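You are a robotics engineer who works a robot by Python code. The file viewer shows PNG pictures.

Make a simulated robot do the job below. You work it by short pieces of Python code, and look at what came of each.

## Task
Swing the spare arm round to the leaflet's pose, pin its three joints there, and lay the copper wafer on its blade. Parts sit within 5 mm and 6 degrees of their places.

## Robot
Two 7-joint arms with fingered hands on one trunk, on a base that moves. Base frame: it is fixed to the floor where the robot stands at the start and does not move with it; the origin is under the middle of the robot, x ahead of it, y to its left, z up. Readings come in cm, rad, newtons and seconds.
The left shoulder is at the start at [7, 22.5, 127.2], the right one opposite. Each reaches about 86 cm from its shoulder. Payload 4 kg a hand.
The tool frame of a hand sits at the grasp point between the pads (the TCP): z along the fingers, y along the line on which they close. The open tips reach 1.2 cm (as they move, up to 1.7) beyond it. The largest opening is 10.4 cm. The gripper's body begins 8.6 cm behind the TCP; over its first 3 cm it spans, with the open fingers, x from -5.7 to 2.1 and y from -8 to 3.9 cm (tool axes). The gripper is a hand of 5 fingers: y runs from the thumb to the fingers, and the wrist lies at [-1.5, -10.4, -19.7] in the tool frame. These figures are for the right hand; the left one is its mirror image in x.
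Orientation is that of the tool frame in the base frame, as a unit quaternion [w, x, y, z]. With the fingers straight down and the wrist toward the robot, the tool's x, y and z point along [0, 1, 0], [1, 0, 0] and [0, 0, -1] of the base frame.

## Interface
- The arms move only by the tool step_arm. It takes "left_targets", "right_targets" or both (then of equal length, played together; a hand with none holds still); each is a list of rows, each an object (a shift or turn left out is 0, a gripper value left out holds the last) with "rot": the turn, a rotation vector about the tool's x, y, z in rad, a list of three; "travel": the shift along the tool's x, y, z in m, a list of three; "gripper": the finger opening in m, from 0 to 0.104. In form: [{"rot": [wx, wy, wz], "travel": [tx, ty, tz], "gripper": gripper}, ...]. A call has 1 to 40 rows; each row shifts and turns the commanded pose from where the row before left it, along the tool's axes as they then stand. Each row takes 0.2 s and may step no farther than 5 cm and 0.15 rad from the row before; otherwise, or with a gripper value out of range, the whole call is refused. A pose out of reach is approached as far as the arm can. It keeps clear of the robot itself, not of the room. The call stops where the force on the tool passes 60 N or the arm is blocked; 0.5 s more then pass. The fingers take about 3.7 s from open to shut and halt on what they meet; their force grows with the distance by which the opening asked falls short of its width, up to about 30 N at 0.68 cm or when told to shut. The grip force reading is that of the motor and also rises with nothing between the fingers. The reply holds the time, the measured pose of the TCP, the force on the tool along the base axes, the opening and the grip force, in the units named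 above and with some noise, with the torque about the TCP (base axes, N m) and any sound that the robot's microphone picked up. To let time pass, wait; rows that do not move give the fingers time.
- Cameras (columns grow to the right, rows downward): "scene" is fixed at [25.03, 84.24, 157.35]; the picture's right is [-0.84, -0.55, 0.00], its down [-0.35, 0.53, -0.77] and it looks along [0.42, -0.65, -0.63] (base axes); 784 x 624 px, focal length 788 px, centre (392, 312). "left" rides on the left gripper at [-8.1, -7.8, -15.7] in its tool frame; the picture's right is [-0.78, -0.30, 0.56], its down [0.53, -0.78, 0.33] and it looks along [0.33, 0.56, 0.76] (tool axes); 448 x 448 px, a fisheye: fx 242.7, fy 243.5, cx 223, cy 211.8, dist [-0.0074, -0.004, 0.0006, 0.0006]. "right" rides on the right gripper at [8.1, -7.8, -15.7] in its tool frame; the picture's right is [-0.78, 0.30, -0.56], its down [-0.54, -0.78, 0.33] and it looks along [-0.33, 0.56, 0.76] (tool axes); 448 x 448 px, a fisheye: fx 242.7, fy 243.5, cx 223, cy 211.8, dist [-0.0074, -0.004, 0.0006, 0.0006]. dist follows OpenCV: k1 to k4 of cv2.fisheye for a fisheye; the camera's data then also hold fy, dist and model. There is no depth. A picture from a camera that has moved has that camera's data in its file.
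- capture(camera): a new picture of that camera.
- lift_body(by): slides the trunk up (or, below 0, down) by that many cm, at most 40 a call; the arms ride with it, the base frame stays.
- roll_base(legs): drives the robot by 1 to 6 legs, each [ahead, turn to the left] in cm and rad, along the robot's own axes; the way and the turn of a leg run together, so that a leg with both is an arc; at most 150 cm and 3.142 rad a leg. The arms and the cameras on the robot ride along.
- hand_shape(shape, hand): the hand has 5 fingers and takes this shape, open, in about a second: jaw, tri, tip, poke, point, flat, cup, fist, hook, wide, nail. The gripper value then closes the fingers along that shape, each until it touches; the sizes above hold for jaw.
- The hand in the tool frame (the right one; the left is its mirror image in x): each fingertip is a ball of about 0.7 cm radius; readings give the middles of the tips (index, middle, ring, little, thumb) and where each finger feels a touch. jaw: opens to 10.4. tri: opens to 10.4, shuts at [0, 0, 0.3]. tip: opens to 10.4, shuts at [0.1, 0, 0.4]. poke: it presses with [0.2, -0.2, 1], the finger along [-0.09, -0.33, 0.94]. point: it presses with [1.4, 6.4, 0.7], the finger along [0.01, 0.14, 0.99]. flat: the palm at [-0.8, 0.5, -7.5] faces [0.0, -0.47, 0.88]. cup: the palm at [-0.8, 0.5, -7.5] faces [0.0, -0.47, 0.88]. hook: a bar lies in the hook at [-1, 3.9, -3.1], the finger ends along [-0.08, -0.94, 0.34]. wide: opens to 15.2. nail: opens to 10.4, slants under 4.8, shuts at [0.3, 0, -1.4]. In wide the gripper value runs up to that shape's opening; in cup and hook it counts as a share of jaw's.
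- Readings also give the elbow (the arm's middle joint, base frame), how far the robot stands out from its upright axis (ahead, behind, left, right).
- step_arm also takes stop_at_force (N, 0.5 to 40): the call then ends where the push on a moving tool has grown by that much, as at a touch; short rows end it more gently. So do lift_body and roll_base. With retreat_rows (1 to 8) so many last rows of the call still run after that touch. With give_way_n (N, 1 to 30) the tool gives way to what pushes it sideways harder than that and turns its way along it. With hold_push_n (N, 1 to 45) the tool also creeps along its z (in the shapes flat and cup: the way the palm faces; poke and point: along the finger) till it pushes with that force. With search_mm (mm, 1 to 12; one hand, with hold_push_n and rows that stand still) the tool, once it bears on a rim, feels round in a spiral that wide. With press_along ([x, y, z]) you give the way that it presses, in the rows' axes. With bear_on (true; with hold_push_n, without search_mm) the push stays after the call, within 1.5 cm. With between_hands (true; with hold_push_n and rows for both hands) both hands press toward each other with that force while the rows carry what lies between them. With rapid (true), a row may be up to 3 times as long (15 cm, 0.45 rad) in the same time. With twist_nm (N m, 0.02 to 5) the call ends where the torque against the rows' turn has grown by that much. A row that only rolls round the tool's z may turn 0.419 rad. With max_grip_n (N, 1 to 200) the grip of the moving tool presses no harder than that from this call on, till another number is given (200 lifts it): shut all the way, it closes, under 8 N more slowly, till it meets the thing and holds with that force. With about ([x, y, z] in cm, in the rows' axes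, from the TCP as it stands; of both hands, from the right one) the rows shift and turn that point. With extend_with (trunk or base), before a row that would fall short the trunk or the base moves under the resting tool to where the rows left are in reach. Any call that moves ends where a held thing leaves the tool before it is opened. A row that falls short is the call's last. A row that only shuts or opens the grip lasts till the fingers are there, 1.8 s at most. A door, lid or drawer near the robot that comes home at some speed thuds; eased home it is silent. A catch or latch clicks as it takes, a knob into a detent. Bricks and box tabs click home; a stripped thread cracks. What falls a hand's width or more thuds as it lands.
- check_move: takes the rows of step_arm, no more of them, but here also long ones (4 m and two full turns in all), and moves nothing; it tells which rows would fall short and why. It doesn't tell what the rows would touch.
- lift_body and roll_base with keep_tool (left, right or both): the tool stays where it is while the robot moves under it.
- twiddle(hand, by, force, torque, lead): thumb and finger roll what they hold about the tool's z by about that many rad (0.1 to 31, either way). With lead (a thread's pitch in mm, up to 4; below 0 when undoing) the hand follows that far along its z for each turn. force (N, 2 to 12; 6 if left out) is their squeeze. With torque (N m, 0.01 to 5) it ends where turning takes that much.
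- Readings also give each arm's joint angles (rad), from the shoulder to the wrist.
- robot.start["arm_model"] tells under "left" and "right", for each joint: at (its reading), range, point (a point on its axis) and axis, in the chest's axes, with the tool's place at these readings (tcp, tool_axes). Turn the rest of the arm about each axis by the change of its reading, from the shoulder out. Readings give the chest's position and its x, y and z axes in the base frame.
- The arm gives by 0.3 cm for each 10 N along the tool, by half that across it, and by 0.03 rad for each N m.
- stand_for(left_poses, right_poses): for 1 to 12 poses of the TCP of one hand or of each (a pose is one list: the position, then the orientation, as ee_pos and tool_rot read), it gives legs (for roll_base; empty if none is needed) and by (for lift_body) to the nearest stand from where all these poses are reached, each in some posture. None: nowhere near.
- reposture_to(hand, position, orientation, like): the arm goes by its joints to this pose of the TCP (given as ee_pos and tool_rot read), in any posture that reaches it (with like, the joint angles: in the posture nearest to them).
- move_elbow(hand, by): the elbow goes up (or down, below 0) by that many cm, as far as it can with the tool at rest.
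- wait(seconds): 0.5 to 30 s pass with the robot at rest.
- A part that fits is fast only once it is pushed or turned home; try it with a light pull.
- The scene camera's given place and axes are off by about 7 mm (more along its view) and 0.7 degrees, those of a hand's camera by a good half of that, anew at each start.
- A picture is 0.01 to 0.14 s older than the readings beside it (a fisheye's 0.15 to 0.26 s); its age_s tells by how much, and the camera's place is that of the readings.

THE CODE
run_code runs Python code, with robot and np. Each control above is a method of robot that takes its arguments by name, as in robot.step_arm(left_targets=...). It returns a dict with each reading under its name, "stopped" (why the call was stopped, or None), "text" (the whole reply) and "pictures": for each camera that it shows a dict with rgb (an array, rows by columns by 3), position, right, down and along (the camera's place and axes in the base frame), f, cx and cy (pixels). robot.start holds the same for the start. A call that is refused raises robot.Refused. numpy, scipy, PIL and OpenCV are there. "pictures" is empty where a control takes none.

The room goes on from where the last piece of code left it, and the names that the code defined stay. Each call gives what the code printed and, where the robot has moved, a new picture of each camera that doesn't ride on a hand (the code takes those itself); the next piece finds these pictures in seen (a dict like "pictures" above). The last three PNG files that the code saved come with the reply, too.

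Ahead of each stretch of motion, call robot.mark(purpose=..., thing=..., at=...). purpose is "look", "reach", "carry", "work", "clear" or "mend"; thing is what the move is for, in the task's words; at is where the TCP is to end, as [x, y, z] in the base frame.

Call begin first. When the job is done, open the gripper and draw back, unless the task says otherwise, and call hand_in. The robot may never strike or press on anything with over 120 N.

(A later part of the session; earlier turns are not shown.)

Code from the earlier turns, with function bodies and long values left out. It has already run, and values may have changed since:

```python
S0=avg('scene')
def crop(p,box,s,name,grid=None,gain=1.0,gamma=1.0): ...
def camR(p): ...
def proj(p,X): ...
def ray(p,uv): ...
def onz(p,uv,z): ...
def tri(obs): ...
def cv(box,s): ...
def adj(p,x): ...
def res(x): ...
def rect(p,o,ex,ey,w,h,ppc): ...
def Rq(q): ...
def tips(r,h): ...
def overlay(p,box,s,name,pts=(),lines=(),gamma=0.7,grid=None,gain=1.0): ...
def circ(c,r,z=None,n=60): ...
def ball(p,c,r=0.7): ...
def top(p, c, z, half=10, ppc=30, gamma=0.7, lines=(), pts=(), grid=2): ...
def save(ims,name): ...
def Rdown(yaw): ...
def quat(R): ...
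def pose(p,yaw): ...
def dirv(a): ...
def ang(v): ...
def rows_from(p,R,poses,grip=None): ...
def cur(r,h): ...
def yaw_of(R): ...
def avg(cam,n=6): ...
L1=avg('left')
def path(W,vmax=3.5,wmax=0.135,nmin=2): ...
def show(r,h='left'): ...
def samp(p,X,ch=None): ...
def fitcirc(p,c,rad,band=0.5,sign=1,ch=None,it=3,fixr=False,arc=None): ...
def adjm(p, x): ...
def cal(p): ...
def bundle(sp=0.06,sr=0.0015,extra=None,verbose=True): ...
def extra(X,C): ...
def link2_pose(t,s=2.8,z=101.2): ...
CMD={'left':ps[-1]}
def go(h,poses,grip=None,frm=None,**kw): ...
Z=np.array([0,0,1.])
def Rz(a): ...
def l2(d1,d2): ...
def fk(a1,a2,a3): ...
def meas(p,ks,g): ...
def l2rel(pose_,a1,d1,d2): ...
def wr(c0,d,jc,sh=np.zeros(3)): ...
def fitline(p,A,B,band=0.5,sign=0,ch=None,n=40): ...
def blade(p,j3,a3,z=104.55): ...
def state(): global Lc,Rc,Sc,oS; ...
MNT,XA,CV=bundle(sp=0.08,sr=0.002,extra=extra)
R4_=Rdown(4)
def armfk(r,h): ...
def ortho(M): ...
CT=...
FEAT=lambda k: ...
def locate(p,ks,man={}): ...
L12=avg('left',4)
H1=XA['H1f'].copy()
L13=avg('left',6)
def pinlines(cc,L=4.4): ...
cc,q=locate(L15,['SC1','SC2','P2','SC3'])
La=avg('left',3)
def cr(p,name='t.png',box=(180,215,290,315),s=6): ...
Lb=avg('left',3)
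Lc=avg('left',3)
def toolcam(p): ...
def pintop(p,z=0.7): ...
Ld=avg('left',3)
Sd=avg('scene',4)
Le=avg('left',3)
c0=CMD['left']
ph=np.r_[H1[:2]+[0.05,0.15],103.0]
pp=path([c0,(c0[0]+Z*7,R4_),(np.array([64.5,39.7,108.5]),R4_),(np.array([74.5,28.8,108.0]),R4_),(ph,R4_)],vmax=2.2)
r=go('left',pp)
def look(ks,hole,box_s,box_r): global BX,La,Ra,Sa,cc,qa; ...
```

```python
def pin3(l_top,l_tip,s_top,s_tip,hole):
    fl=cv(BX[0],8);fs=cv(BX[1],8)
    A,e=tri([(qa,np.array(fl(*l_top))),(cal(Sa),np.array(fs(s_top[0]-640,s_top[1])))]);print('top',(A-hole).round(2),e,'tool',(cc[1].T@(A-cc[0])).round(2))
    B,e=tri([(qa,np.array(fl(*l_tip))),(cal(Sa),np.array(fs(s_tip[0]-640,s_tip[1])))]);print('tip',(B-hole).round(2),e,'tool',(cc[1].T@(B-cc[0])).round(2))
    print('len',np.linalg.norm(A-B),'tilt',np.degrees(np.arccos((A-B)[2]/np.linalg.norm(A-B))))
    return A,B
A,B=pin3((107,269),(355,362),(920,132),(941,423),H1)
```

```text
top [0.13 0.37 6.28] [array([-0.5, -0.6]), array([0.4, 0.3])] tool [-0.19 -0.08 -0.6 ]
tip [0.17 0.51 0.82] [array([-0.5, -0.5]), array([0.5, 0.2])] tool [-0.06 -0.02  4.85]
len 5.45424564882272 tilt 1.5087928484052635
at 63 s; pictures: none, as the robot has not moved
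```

```python
CMD['left']=cc;c0=cc
r=go('left',[(c0[0]+np.array([-0.16,-0.48,-0.45])*t,c0[1]) for t in (0.6,1)])
look(['SC4','SC2','J1'],H1,None,None)
```

```text
t 64.0 stop None pos [ 78.37  24.5  102.54] yaw 4.13 z [-0.001  0.001 -1.   ] F [0.7, -0.3, -0.9] T [-0.02, -0.03, 0.0] w 0.85 g 3.3
    left_fingertips: [[-0.84, 1.2, 0.5], [0.69, 1.05, 0.43], [2.51, -0.55, -6.24], [3.58, -0.65, -6.66], [-0.02, -1.54, 0.46]]
    left_touch: [[-0.71, 0.77, 0.46], [0.35, 0.57, 0.42], -, -, [-0.11, -1.02, 0.32]]
    left_joint angles: [1.122, 0.77, -1.073, 1.607, 0.787, -1.299, 0.827]
    left joints allow a turn about the tool's z of: [1.92, -2.269]
    err [-0.32 -0.05 -0.04] [-0.    0.04  0.09]
   locate [ 0.288  0.125  0.085  0.001  0.    -0.002] res [ 0.2 -0.  -0.2  0.4 -0.  -0.3] tcp [ 78.71  24.65 102.57] yaw 4.04 [-0.002  0.002 -1.   ]
(array([-0.26, -0.27, -0.7 ]), np.float64(1.02), np.float64(0.049))
[(np.int64(207), np.int64(220), np.int64(287), np.int64(300)), (np.int64(267), np.int64(226), np.int64(347), np.int64(306)), (np.int64(81), np.int64(108), np.int64(121), np.int64(148))]
at 64 s; pictures: scene, t.png
```

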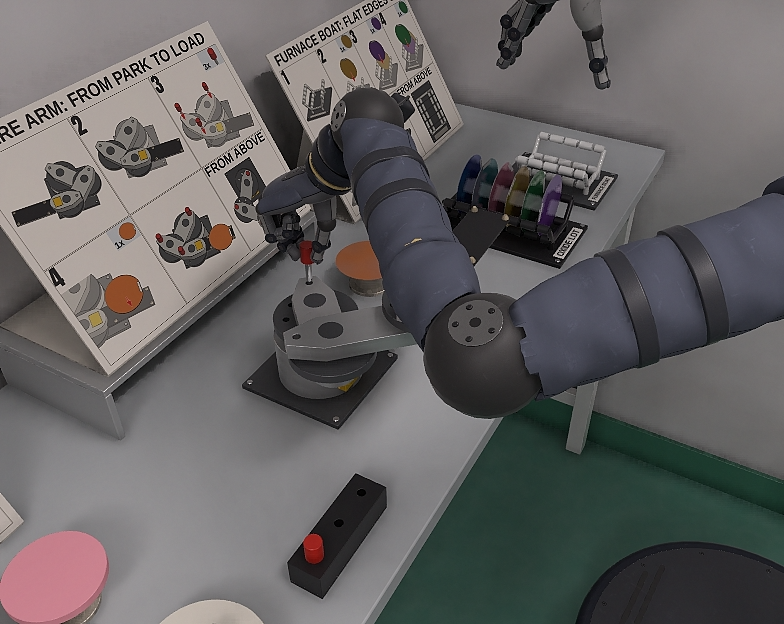

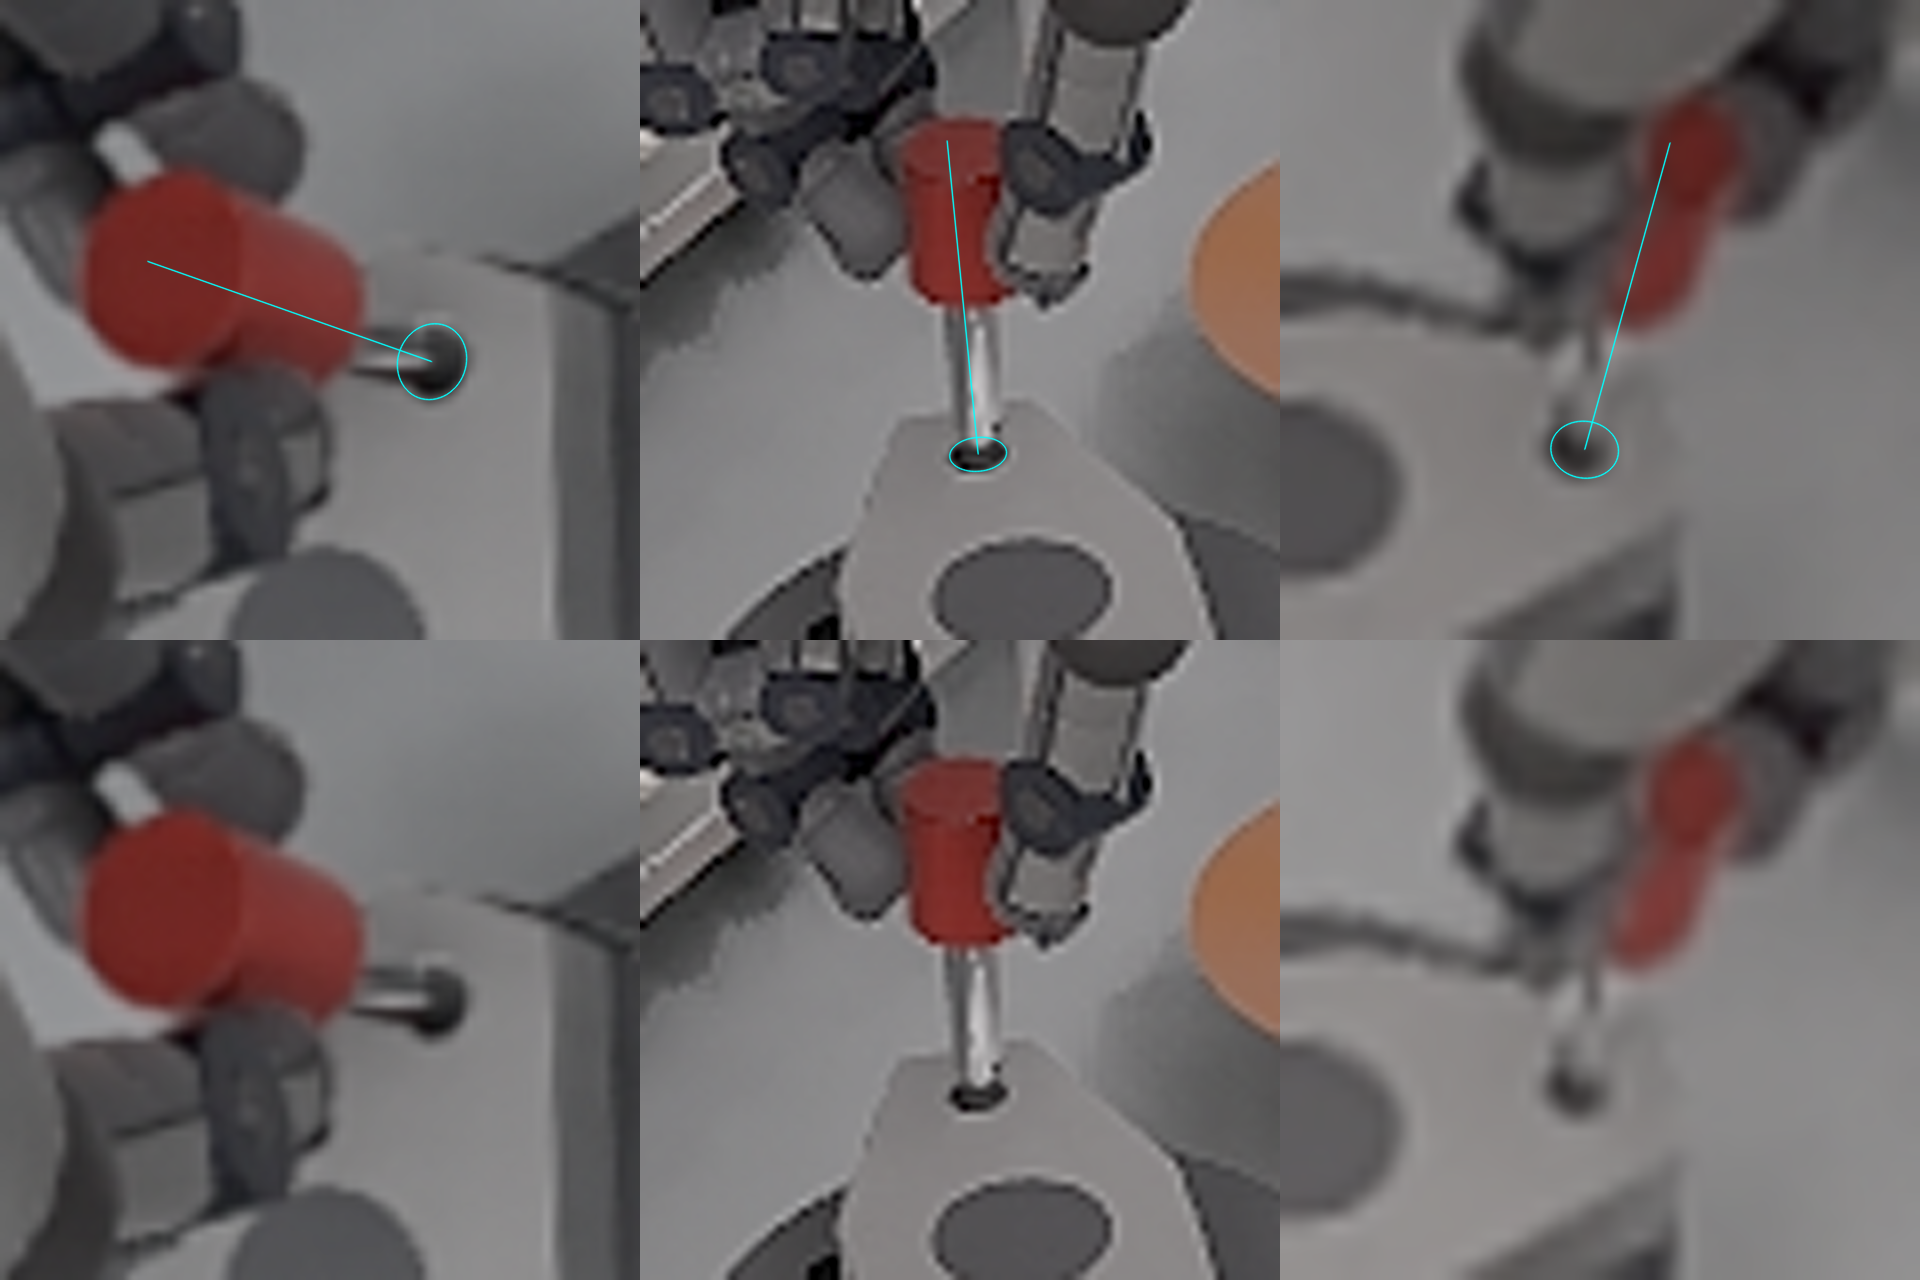

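```python
CMD['left']=cc;c0=cc
robot.mark(purpose='work',thing='pin',at=[float(H1[0]),float(H1[1]),98.9])
r=go('left',[(c0[0]+np.array([0.04,0.08,-3.7])*t,c0[1]) for t in np.linspace(0,1,13)[1:]],stop_at_force=3)
look(['SC4','SC2','J1'],H1,None,None)
```

```text
t 67.2 stop stopped in row 12 (left hand): the force on the tool changed by as much as was asked; the commanded pose now lies on the row's line, as far along as the tool got pos [78.48 24.61 98.93] yaw 4.13 z [-0.001  0.001 -1.   ] F [0.0, 0.0, 1.6] T [0.01, -0.04, 0.01] w 0.72 g 4.4
    left_fingertips: [[-0.9, 1.38, 0.49], [0.69, 1.05, 0.43], [2.49, -0.51, -6.18], [3.69, -0.72, -6.78], [-0.02, -1.54, 0.46]]
    left_touch: [[-0.6, 0.89, 0.42], [0.44, 0.61, 0.4], -, -, [-0.12, -0.88, 0.36]]
    left_joint angles: [1.063, 0.763, -1.086, 1.581, 0.742, -1.234, 0.838]
    left joints allow a turn about the tool's z of: [1.92, -2.094]
    stopped in row 12 (left hand): the force on the tool changed by as much as was asked; the commanded pose now lies on the row's line, as far along as the tool got
    err [-0.27 -0.12  0.06] [-0.05 -0.01  0.09]
   skip J1 1.52 0.034
   locate [ 0.095  0.006 -0.202 -0.    -0.    -0.001] res [ 0.5  0.  -0.4 -0.1] tcp [78.64 24.63 98.99] yaw 4.21 [-0.     0.001 -1.   ]
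(array([-0.18, -0.15, -0.7 ]), np.float64(0.95), np.float64(0.02))
[(np.int64(183), np.int64(211), np.int64(263), np.int64(291)), (np.int64(267), np.int64(226), np.int64(347), np.int64(306)), (np.int64(81), np.int64(107), np.int64(121), np.int64(147))]
at 67 s; pictures: scene, t.png
```

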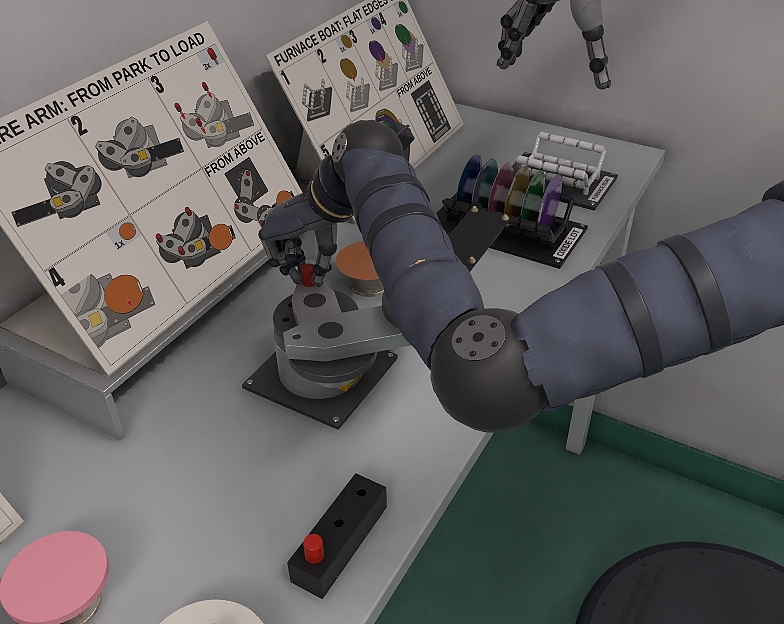

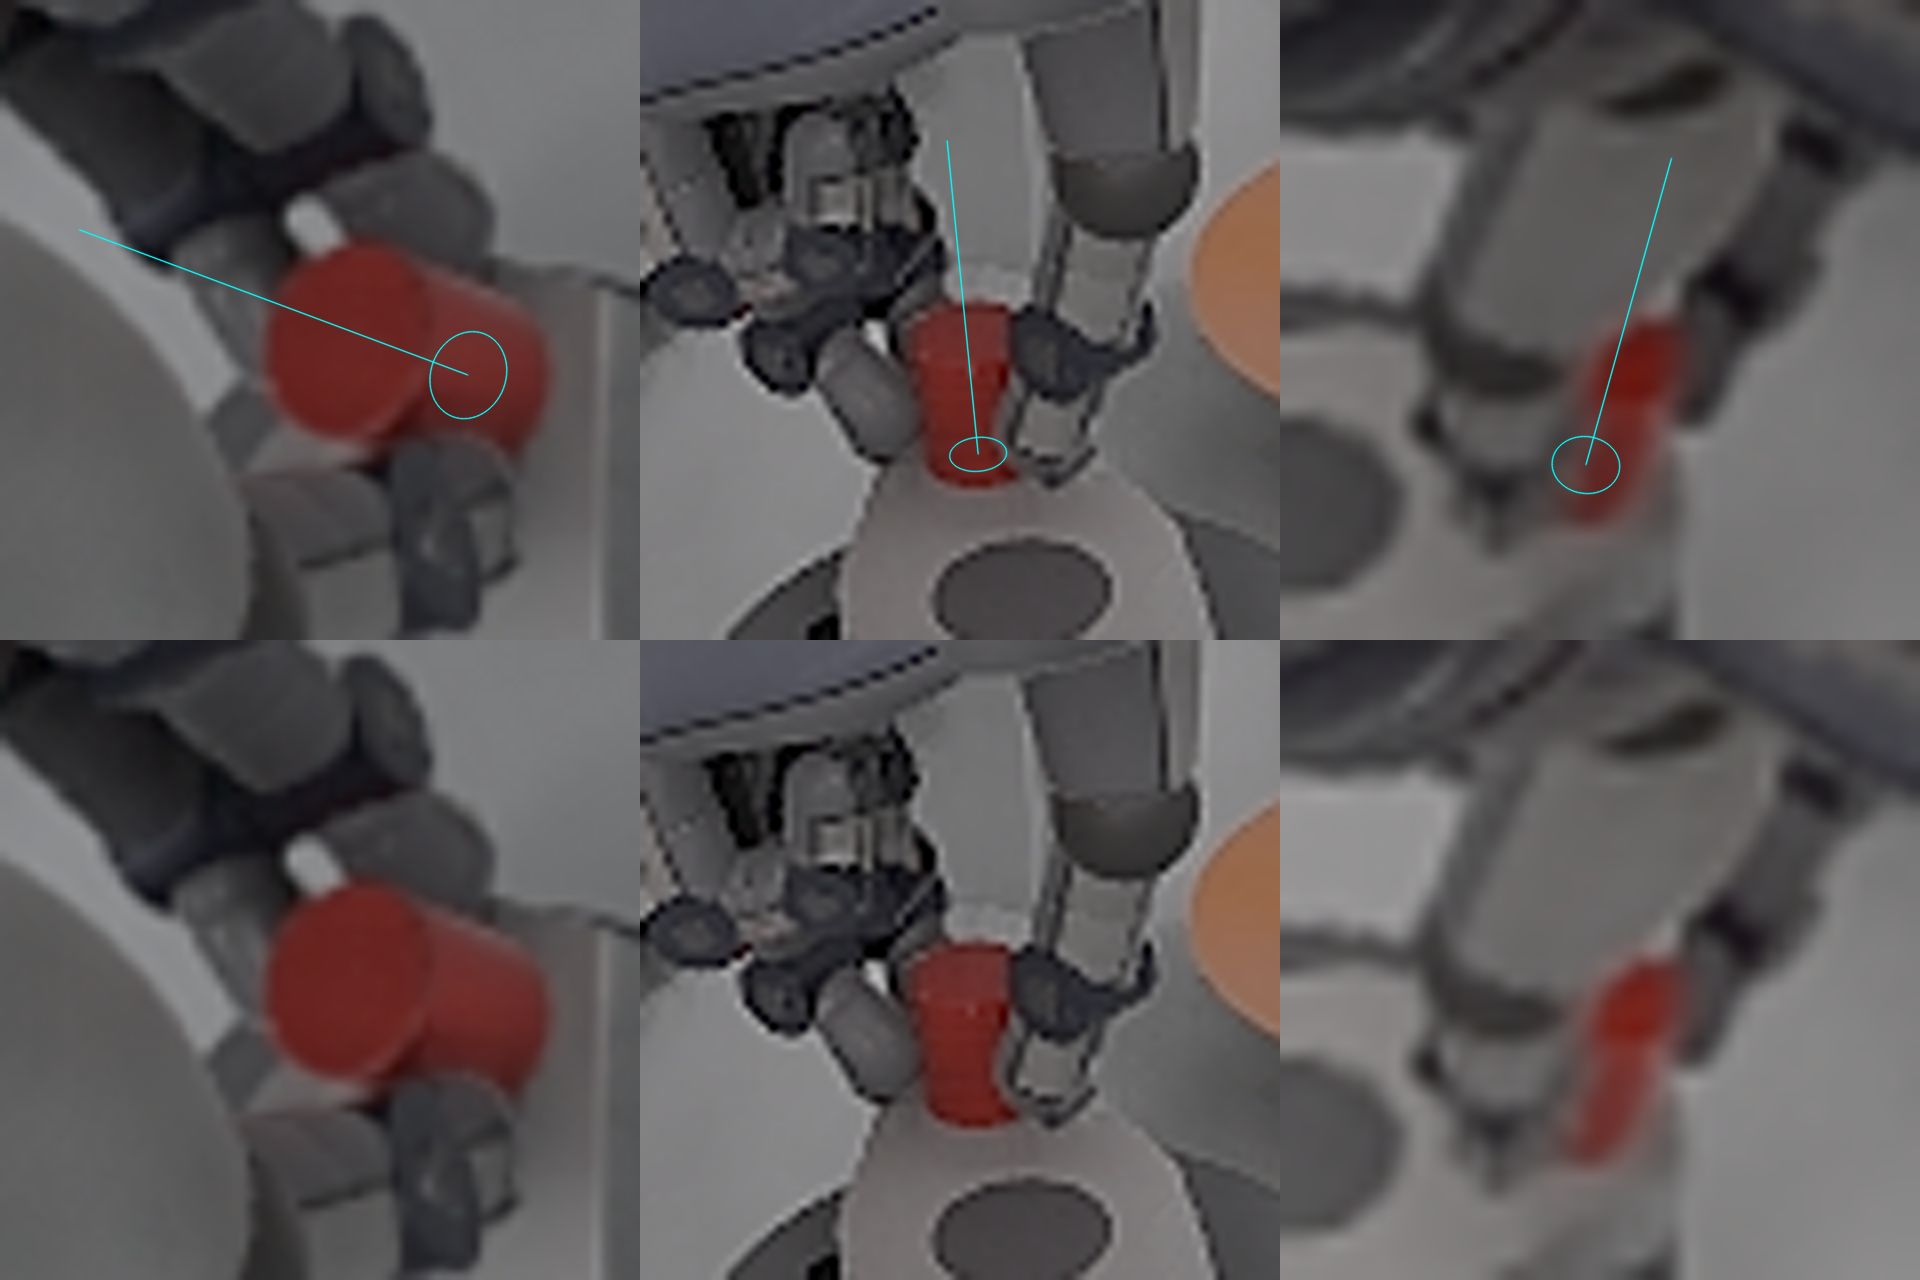

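```python
for z in (88.5,89.5,90.5):
    print(z,[ (lambda o:(o[0].round(1).tolist(),round(o[1],2),round(o[2],3)))(fitcirc(cal(p),[58.8,61.7,z],5.7,1.0,-1,[1,0,-0.7],it=5,arc=arc)) for p,arc in ((L13,(-30,200)),(L1,(-60,30)),(S0,(-80,-10)))])
robot.mark(purpose='clear',thing='pin',at=[float(H1[0]),float(H1[1]),103])
CMD['left']=cc
r=go('left',[CMD['left']],grip=3.8)
P3=XA['P3'].copy();pg=np.r_[P3[:2],90.2]
robot.mark(purpose='reach',thing='pin',at=[float(v) for v in pg])
c0=CMD['left']
pp=path([c0,(c0[0]+Z*3.2,R4_),(np.array([73.5,31,106.0]),R4_),(np.array([64,43.5,105]),R4_),(pg+Z*7,R4_),(pg+Z*2.6,R4_)],vmax=3.0)
r=go('left',pp)
L16=avg('left',4);S16=avg('scene',6)
cc,q=locate(L16,['SC1','SC2','P3','SC3'])
overlay(q,(0,0,448,448),2.5,'a.png',[],[circ(P3,0.95)])
overlay(cal(S16),(270,250,350,330),10,'t.png',[],[circ(H1,0.95),circ(H1+Z*2.2,0.95)]);
```

```text
88.5 [([59.1, 61.7, 88.5], np.float64(5.66), np.float64(0.105)), ([23.2, 84.4, 88.5], np.float64(46.79), np.float64(0.157)), ([60.1, 60.3, 88.5], np.float64(5.02), np.float64(0.088))]
89.5 [([59.1, 64.3, 89.5], np.float64(5.92), np.float64(0.02)), ([58.8, 64.9, 89.5], np.float64(6.16), np.float64(0.029)), ([59.0, 62.5, 89.5], np.float64(6.85), np.float64(0.059))]
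90.5 [([59.2, 63.2, 90.5], np.float64(5.75), np.float64(0.019)), ([49.5, 66.0, 90.5], np.float64(14.76), np.float64(0.156)), ([58.5, 62.7, 90.5], np.float64(6.69), np.float64(0.114))]
t 68.8 stop None pos [78.5  24.34 98.91] yaw 4.13 z [-0.001  0.001 -1.   ] F [0.0, 0.3, 0.1] T [0.01, 0.01, 0.01] w 3.63 g 0.0
    left_mean force: [0.04, 0.27, 0.43]
    left_fingertips: [[-0.89, 2.6, 0.37], [0.79, 2.6, 0.4], [2.57, -0.69, -5.6], [3.55, -0.89, -6.24], [0.04, -2.68, 0.35]]
    left_joint angles: [1.063, 0.763, -1.086, 1.587, 0.74, -1.236, 0.841]
    right_mean force: [0.36, 0.1, -0.01]
    left joints allow a turn about the tool's z of: [1.92, -2.094]
    err [-0.14 -0.29 -0.08] [ 0.02  0.08 -0.08]
t 72.9 stop None pos [57.55 51.22 92.82] yaw 3.73 z [-0.001 -0.004 -1.   ] F [-0.4, 1.2, -0.1] T [0.0, 0.02, 0.02] w 3.63 g 0.0
    left_fingertips: [[-0.89, 2.6, 0.37], [0.79, 2.6, 0.4], [2.57, -0.69, -5.6], [3.63, -0.8, -6.18], [0.04, -2.68, 0.35]]
    left_joint angles: [0.639, 1.665, -1.185, 1.836, 1.103, -0.429, 0.585]
    left joints allow a turn about the tool's z of: [0.0, -2.618]
    err [-0.09 -0.02  0.02] [-0.25  0.07 -0.27]
   skip SC3 0.16 0.017
   locate [ 0.086 -0.016 -0.004  0.001  0.001 -0.005] res [ 0.4  0.3  0.  -0.  -0.2 -0.2] tcp [57.86 51.18 92.76] yaw 3.41 [-0.003 -0.003 -1.   ]
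at 73 s; pictures: scene, a.png, t.png
```

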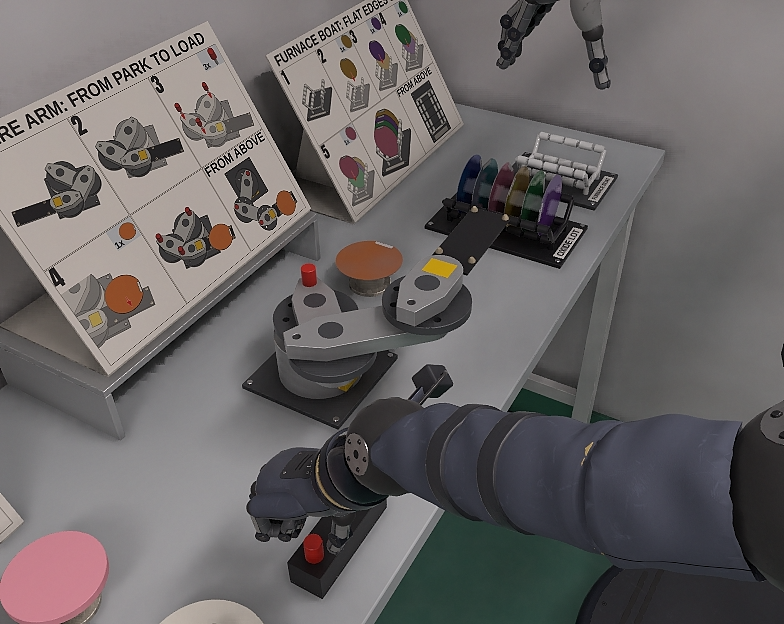

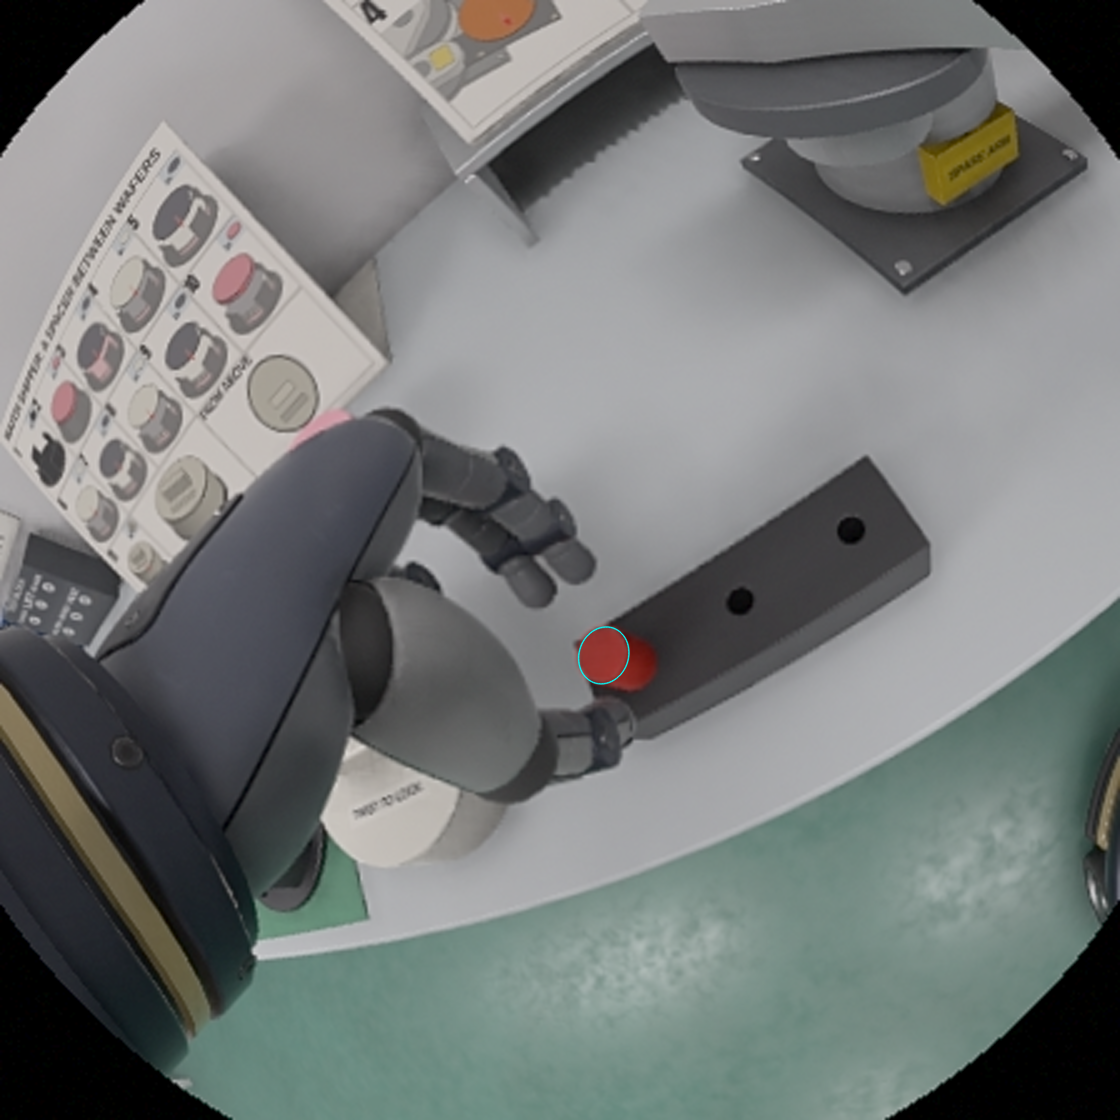

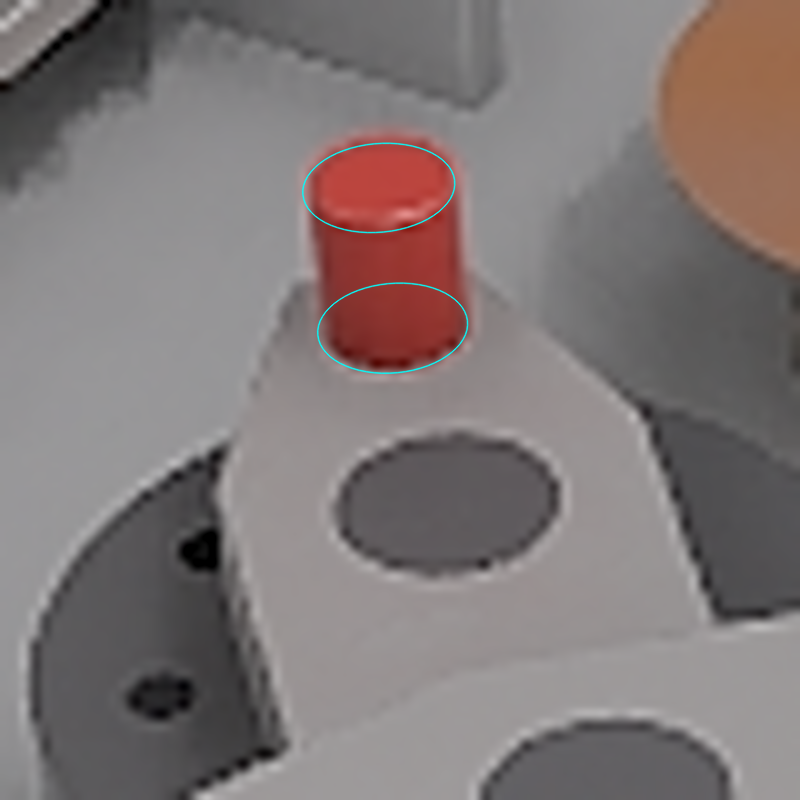

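```python
CMD['left']=cc;pg=np.r_[P3[:2]+[0,-0.1],90.2]
r=go('left',[(pg+Z*1.6,R4_),(pg+Z*0.6,R4_),(pg,R4_)],grip=3.0,stop_at_force=4)
assert not r['stopped']
r=go('left',[CMD['left']],grip=0.0,max_grip_n=5)
La=avg('left',3);print(pintop(La))
H2=XA['H2f'].copy()
robot.mark(purpose='carry',thing='pin',at=[float(H2[0]),float(H2[1]),103.1])
c0=CMD['left']
r=go('left',[(c0[0]+Z*z,c0[1]) for z in (0.3,0.8,1.5,2.3,3.1,3.8,4.2)])
Lb=avg('left',3);print(pintop(Lb))
save([cr(La),cr(Lb)],'t.png')
```

```text
t 74.3 stop None pos [57.33 51.04 90.16] yaw 4.13 z [ 0.004  0.002 -1.   ] F [0.0, 0.1, 0.0] T [-0.01, 0.03, 0.01] w 2.95 g 0.1
    left_fingertips: [[-0.78, 2.2, 0.41], [0.75, 2.2, 0.45], [2.46, -0.68, -5.54], [3.63, -0.8, -6.18], [-0.01, -2.25, 0.26]]
    left_joint angles: [0.614, 1.628, -1.229, 1.808, 0.958, -0.38, 0.712]
    left joints allow a turn about the tool's z of: [0.0, -2.793]
    err [-0.31 -0.1  -0.04] [ 0.09 -0.24  0.13]
t 75.8 stop None pos [57.35 51.01 90.21] yaw 4.13 z [ 0.004  0.002 -1.   ] F [0.8, 0.0, 0.2] T [0.0, -0.01, 0.02] w 1.17 g 4.4
    left_mean force: [0.55, 0.24, 0.12]
    left_fingertips: [[-0.8, 1.26, 0.39], [0.98, 1.23, 0.43], [2.5, -0.8, -6.12], [3.55, -0.87, -6.55], [-0.03, -1.34, 0.35]]
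    left_touch: [[-0.63, 0.94, 0.36], [0.64, 0.87, 0.39], -, -, [0.0, -0.76, 0.3]]
    left_joint angles: [0.616, 1.628, -1.229, 1.81, 0.956, -0.38, 0.716]
    right_mean force: [-0.11, -0.11, -0.1]
    left joints allow a turn about the tool's z of: [0.0, -2.793]
    err [-0.29 -0.13  0.01] [ 0.09 -0.24  0.13]
(array([ 0.11, -0.01, -0.7 ]), np.float64(0.92), np.float64(0.019))
t 77.6 stop None pos [57.5  51.08 94.48] yaw 4.13 z [ 0.004  0.002 -1.   ] F [-0.2, 0.4, -0.2] T [0.01, -0.02, -0.01] w 1.16 g 4.7
    left_fingertips: [[-0.8, 1.26, 0.39], [0.9, 1.22, 0.35], [2.54, -0.61, -6.42], [3.73, -0.56, -6.92], [-0.04, -1.51, 0.32]]
    left_touch: [[-0.54, 0.86, 0.53], [0.68, 0.78, 0.42], -, -, [0.06, -0.88, 0.29]]
    left_joint angles: [0.639, 1.702, -1.161, 1.873, 1.11, -0.447, 0.6]
    left joints allow a turn about the tool's z of: [0.0, -2.618]
    err [-0.14 -0.06  0.08] [ 0.09 -0.24  0.13]
(array([ 0.02, -0.1 , -0.7 ]), np.float64(0.99), np.float64(0.04))
at 78 s; pictures: scene, t.png
```

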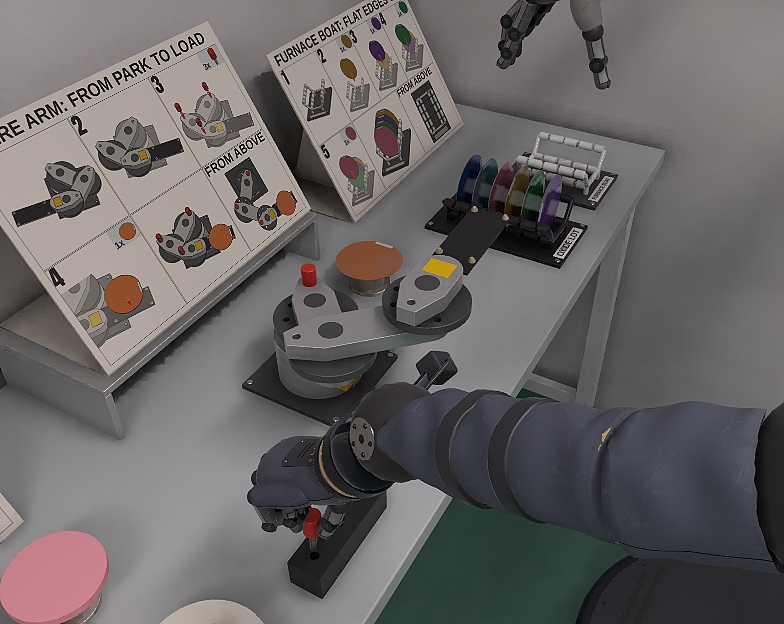

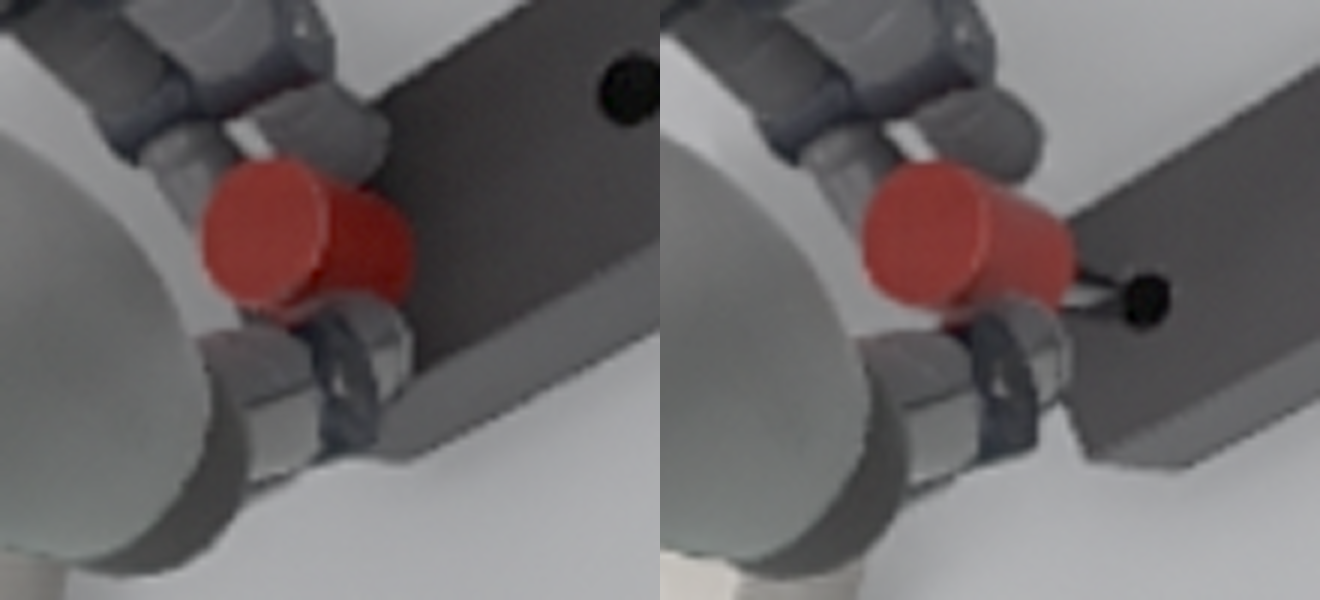

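```python
c0=CMD['left'];ph=np.r_[H2[:2]+[0,-0.15],107.2]
pp=path([c0,(c0[0]+Z*5,R4_),(np.array([65.5,42.2,108.0]),R4_),(ph,R4_)],vmax=2.2)
print(np.array([p_ for p_,_ in pp]).round(1)[-6:])
r=go('left',pp)
look(['J1','J3f','H3f','J2f'],H2,None,None)
```

```text
[[ 64.5  43.4 107.8]
 [ 65.9  41.8 108. ]
 [ 67.2  40.2 107.9]
 [ 68.6  38.6 107.7]
 [ 69.6  37.4 107.4]
 [ 70.   36.9 107.2]]
t 81.1 stop None pos [ 69.75  36.93 107.18] yaw 4.13 z [ 0.004  0.002 -1.   ] F [0.5, -0.4, 0.1] T [-0.01, 0.05, -0.02] w 1.16 g 4.7
    left_fingertips: [[-0.8, 1.26, 0.39], [0.98, 1.24, 0.36], [2.44, -0.54, -6.42], [3.73, -0.56, -6.92], [-0.04, -1.51, 0.32]]
    left_touch: [[-0.56, 0.85, 0.44], [0.59, 0.82, 0.39], -, -, [0.09, -0.85, 0.31]]
    left_joint angles: [1.004, 1.211, -0.895, 1.876, 1.025, -1.243, 0.689]
    left joints allow a turn about the tool's z of: [3.142, -2.618]
    err [-0.28  0.01 -0.02] [ 0.09 -0.24  0.13]
   locate [ 0.02   0.116 -0.218  0.001  0.     0.001] res [-0.   0.2 -0.1 -0.2  0.1  0.1 -0.1  0. ] tcp [ 69.93  36.92 107.22] yaw 4.13 [ 0.003  0.002 -1.   ]
(array([-0.11,  0.01, -0.7 ]), np.float64(0.95), np.float64(0.023))
[(np.int64(206), np.int64(221), np.int64(286), np.int64(301)), (np.int64(253), np.int64(278), np.int64(333), np.int64(358)), (np.int64(6), np.int64(88), np.int64(46), np.int64(128))]
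at 81 s; pictures: scene, t.png
```

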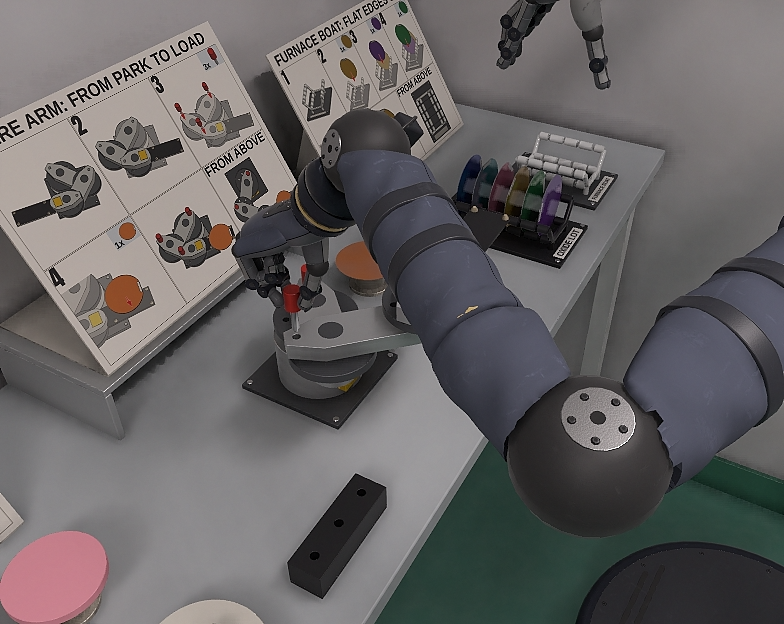

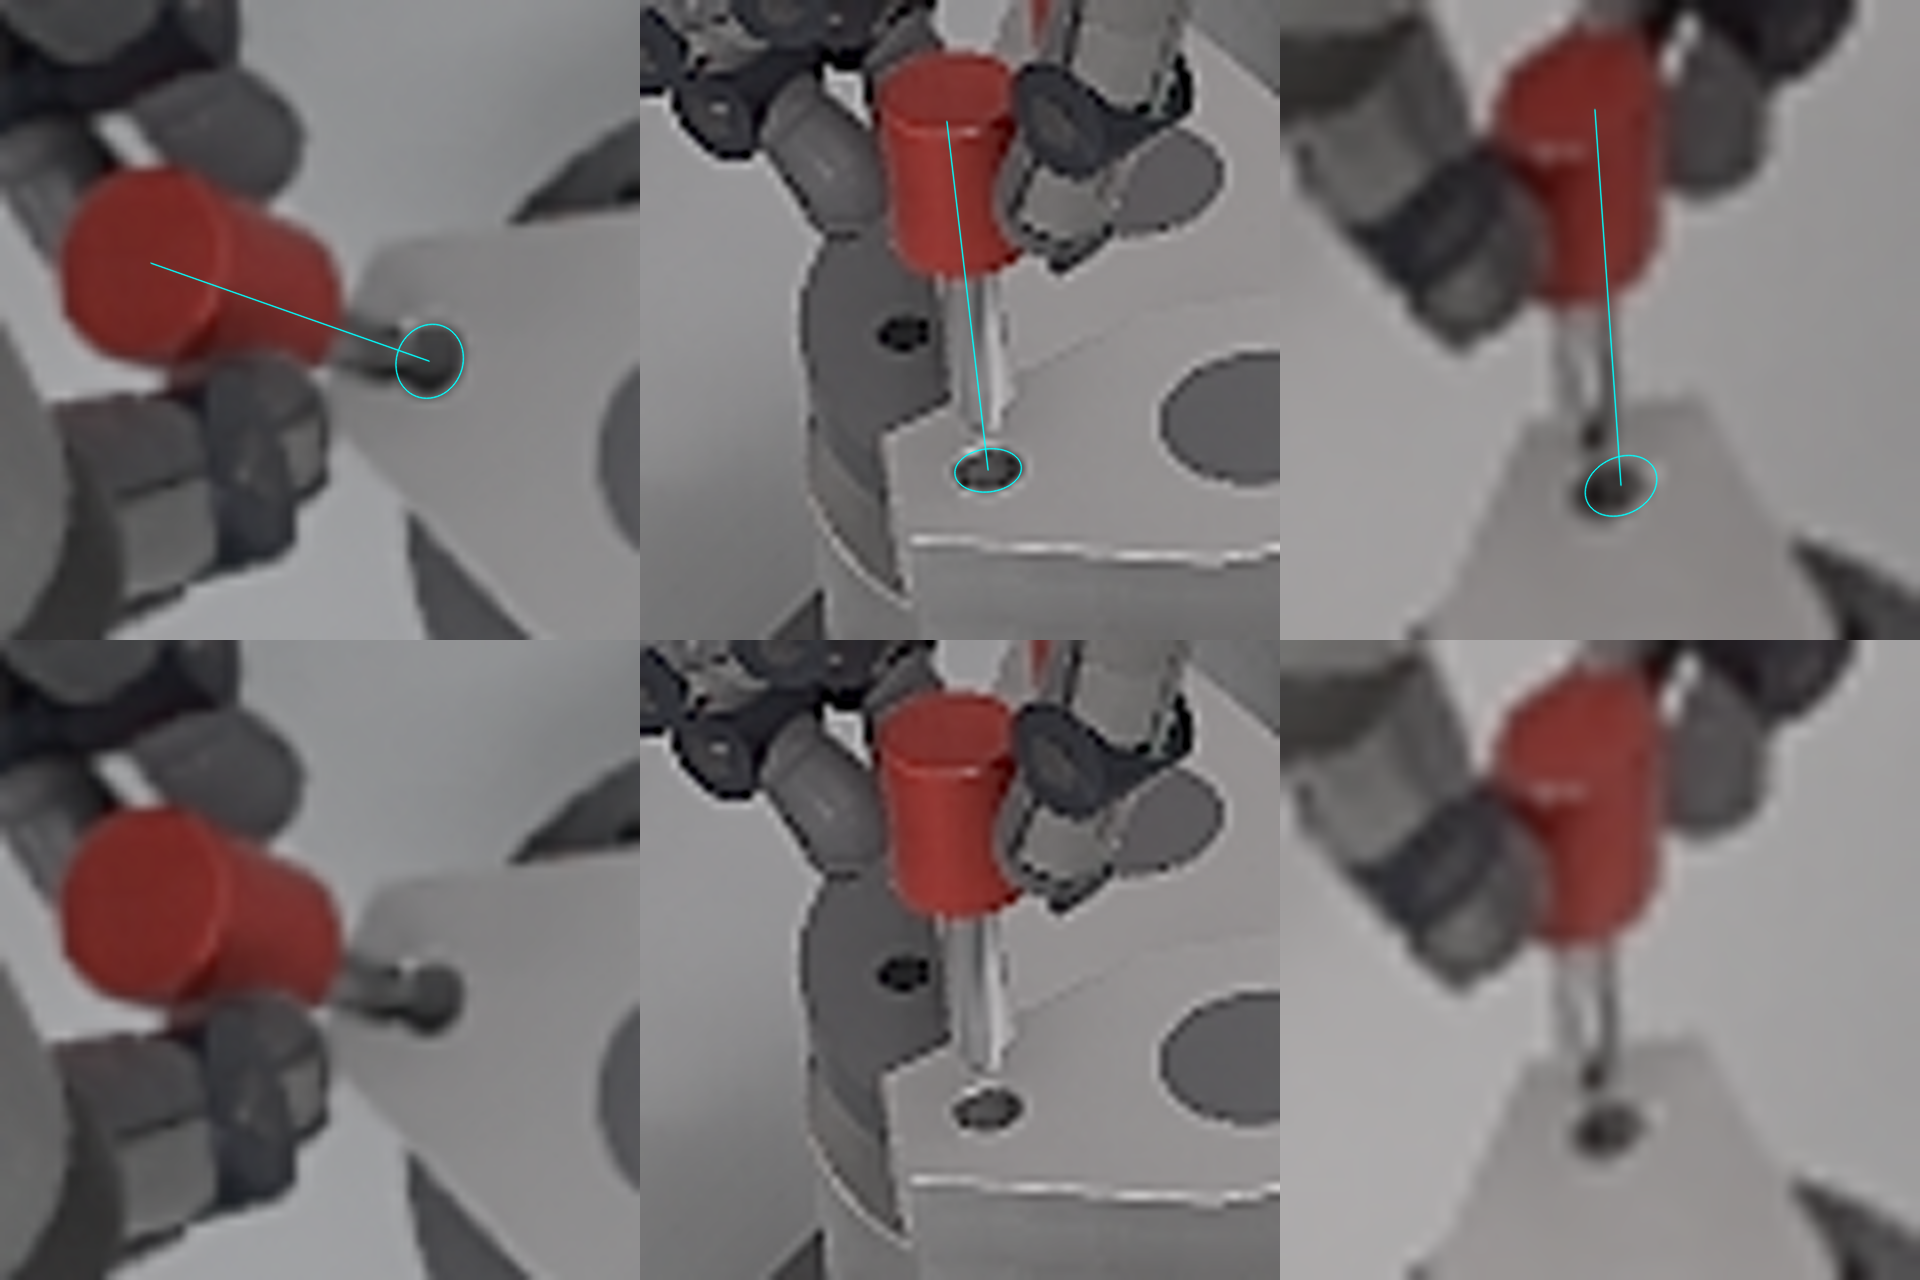

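```python
A,B=pin3((141,262),(392,352),(946,93),(982,422),H2)
CMD['left']=cc;c0=cc
d=-(B-H2)*[1,1,0];d2=-((A+B)/2-H2)*[1,1,0];dz=(B-H2)[2]+3.35
assert np.linalg.norm(d)<0.2
robot.mark(purpose='work',thing='pin',at=[float(H2[0]),float(H2[1]),103.1])
r=go('left',[(c0[0]+d+(d2-d)*t-Z*dz*t,c0[1]) for t in np.linspace(0,1,14)[1:]],stop_at_force=3)
look(['J1','J3f','H3f','J2f'],H2,None,None)
```

```text
top [-0.05 -0.08  6.37] [array([-0.7, -0.7]), array([0.6, 0.4])] tool [ 0.07  0.05 -0.68]
tip [-0.03  0.04  0.9 ] [array([0.1, 0.1]), array([-0.1, -0. ])] tool [0.18 0.07 4.79]
len 5.47071200841148 tilt 1.2671620018889604
t 84.6 stop stopped in row 13 (left hand): the force on the tool changed by as much as was asked; the commanded pose now lies on the row's line, as far along as the tool got pos [ 69.85  36.91 103.1 ] yaw 4.13 z [ 0.004  0.002 -1.   ] F [-0.4, -0.5, 1.4] T [-0.04, 0.0, -0.04] w 1.24 g 5.2
    left_fingertips: [[-0.8, 1.26, 0.39], [0.98, 1.24, 0.36], [2.44, -0.54, -6.42], [3.73, -0.56, -6.92], [0.08, -1.56, 0.29]]
    left_touch: [[-0.65, 0.86, 0.42], [0.58, 0.79, 0.37], -, -, [0.01, -0.91, 0.34]]
    left_joint angles: [0.92, 1.21, -0.922, 1.864, 0.958, -1.148, 0.719]
    left joints allow a turn about the tool's z of: [3.142, -2.793]
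    stopped in row 13 (left hand): the force on the tool changed by as much as was asked; the commanded pose now lies on the row's line, as far along as the tool got
    err [-0.12 -0.03  0.13] [-0.01 -0.04  0.  ]
   locate [ 0.193  0.137  0.025  0.     0.    -0.   ] res [ 0.2  0.1 -0.2 -0.2  0.1  0.4 -0.1 -0.2] tcp [ 70.04  37.02 103.13] yaw 4.22 [ 0.005  0.001 -1.   ]
(array([ 0.12, -0.01, -0.7 ]), np.float64(0.92), np.float64(0.052))
[(np.int64(181), np.int64(212), np.int64(261), np.int64(292)), (np.int64(253), np.int64(278), np.int64(333), np.int64(358)), (np.int64(5), np.int64(88), np.int64(45), np.int64(128))]
at 85 s; pictures: scene, t.png
```

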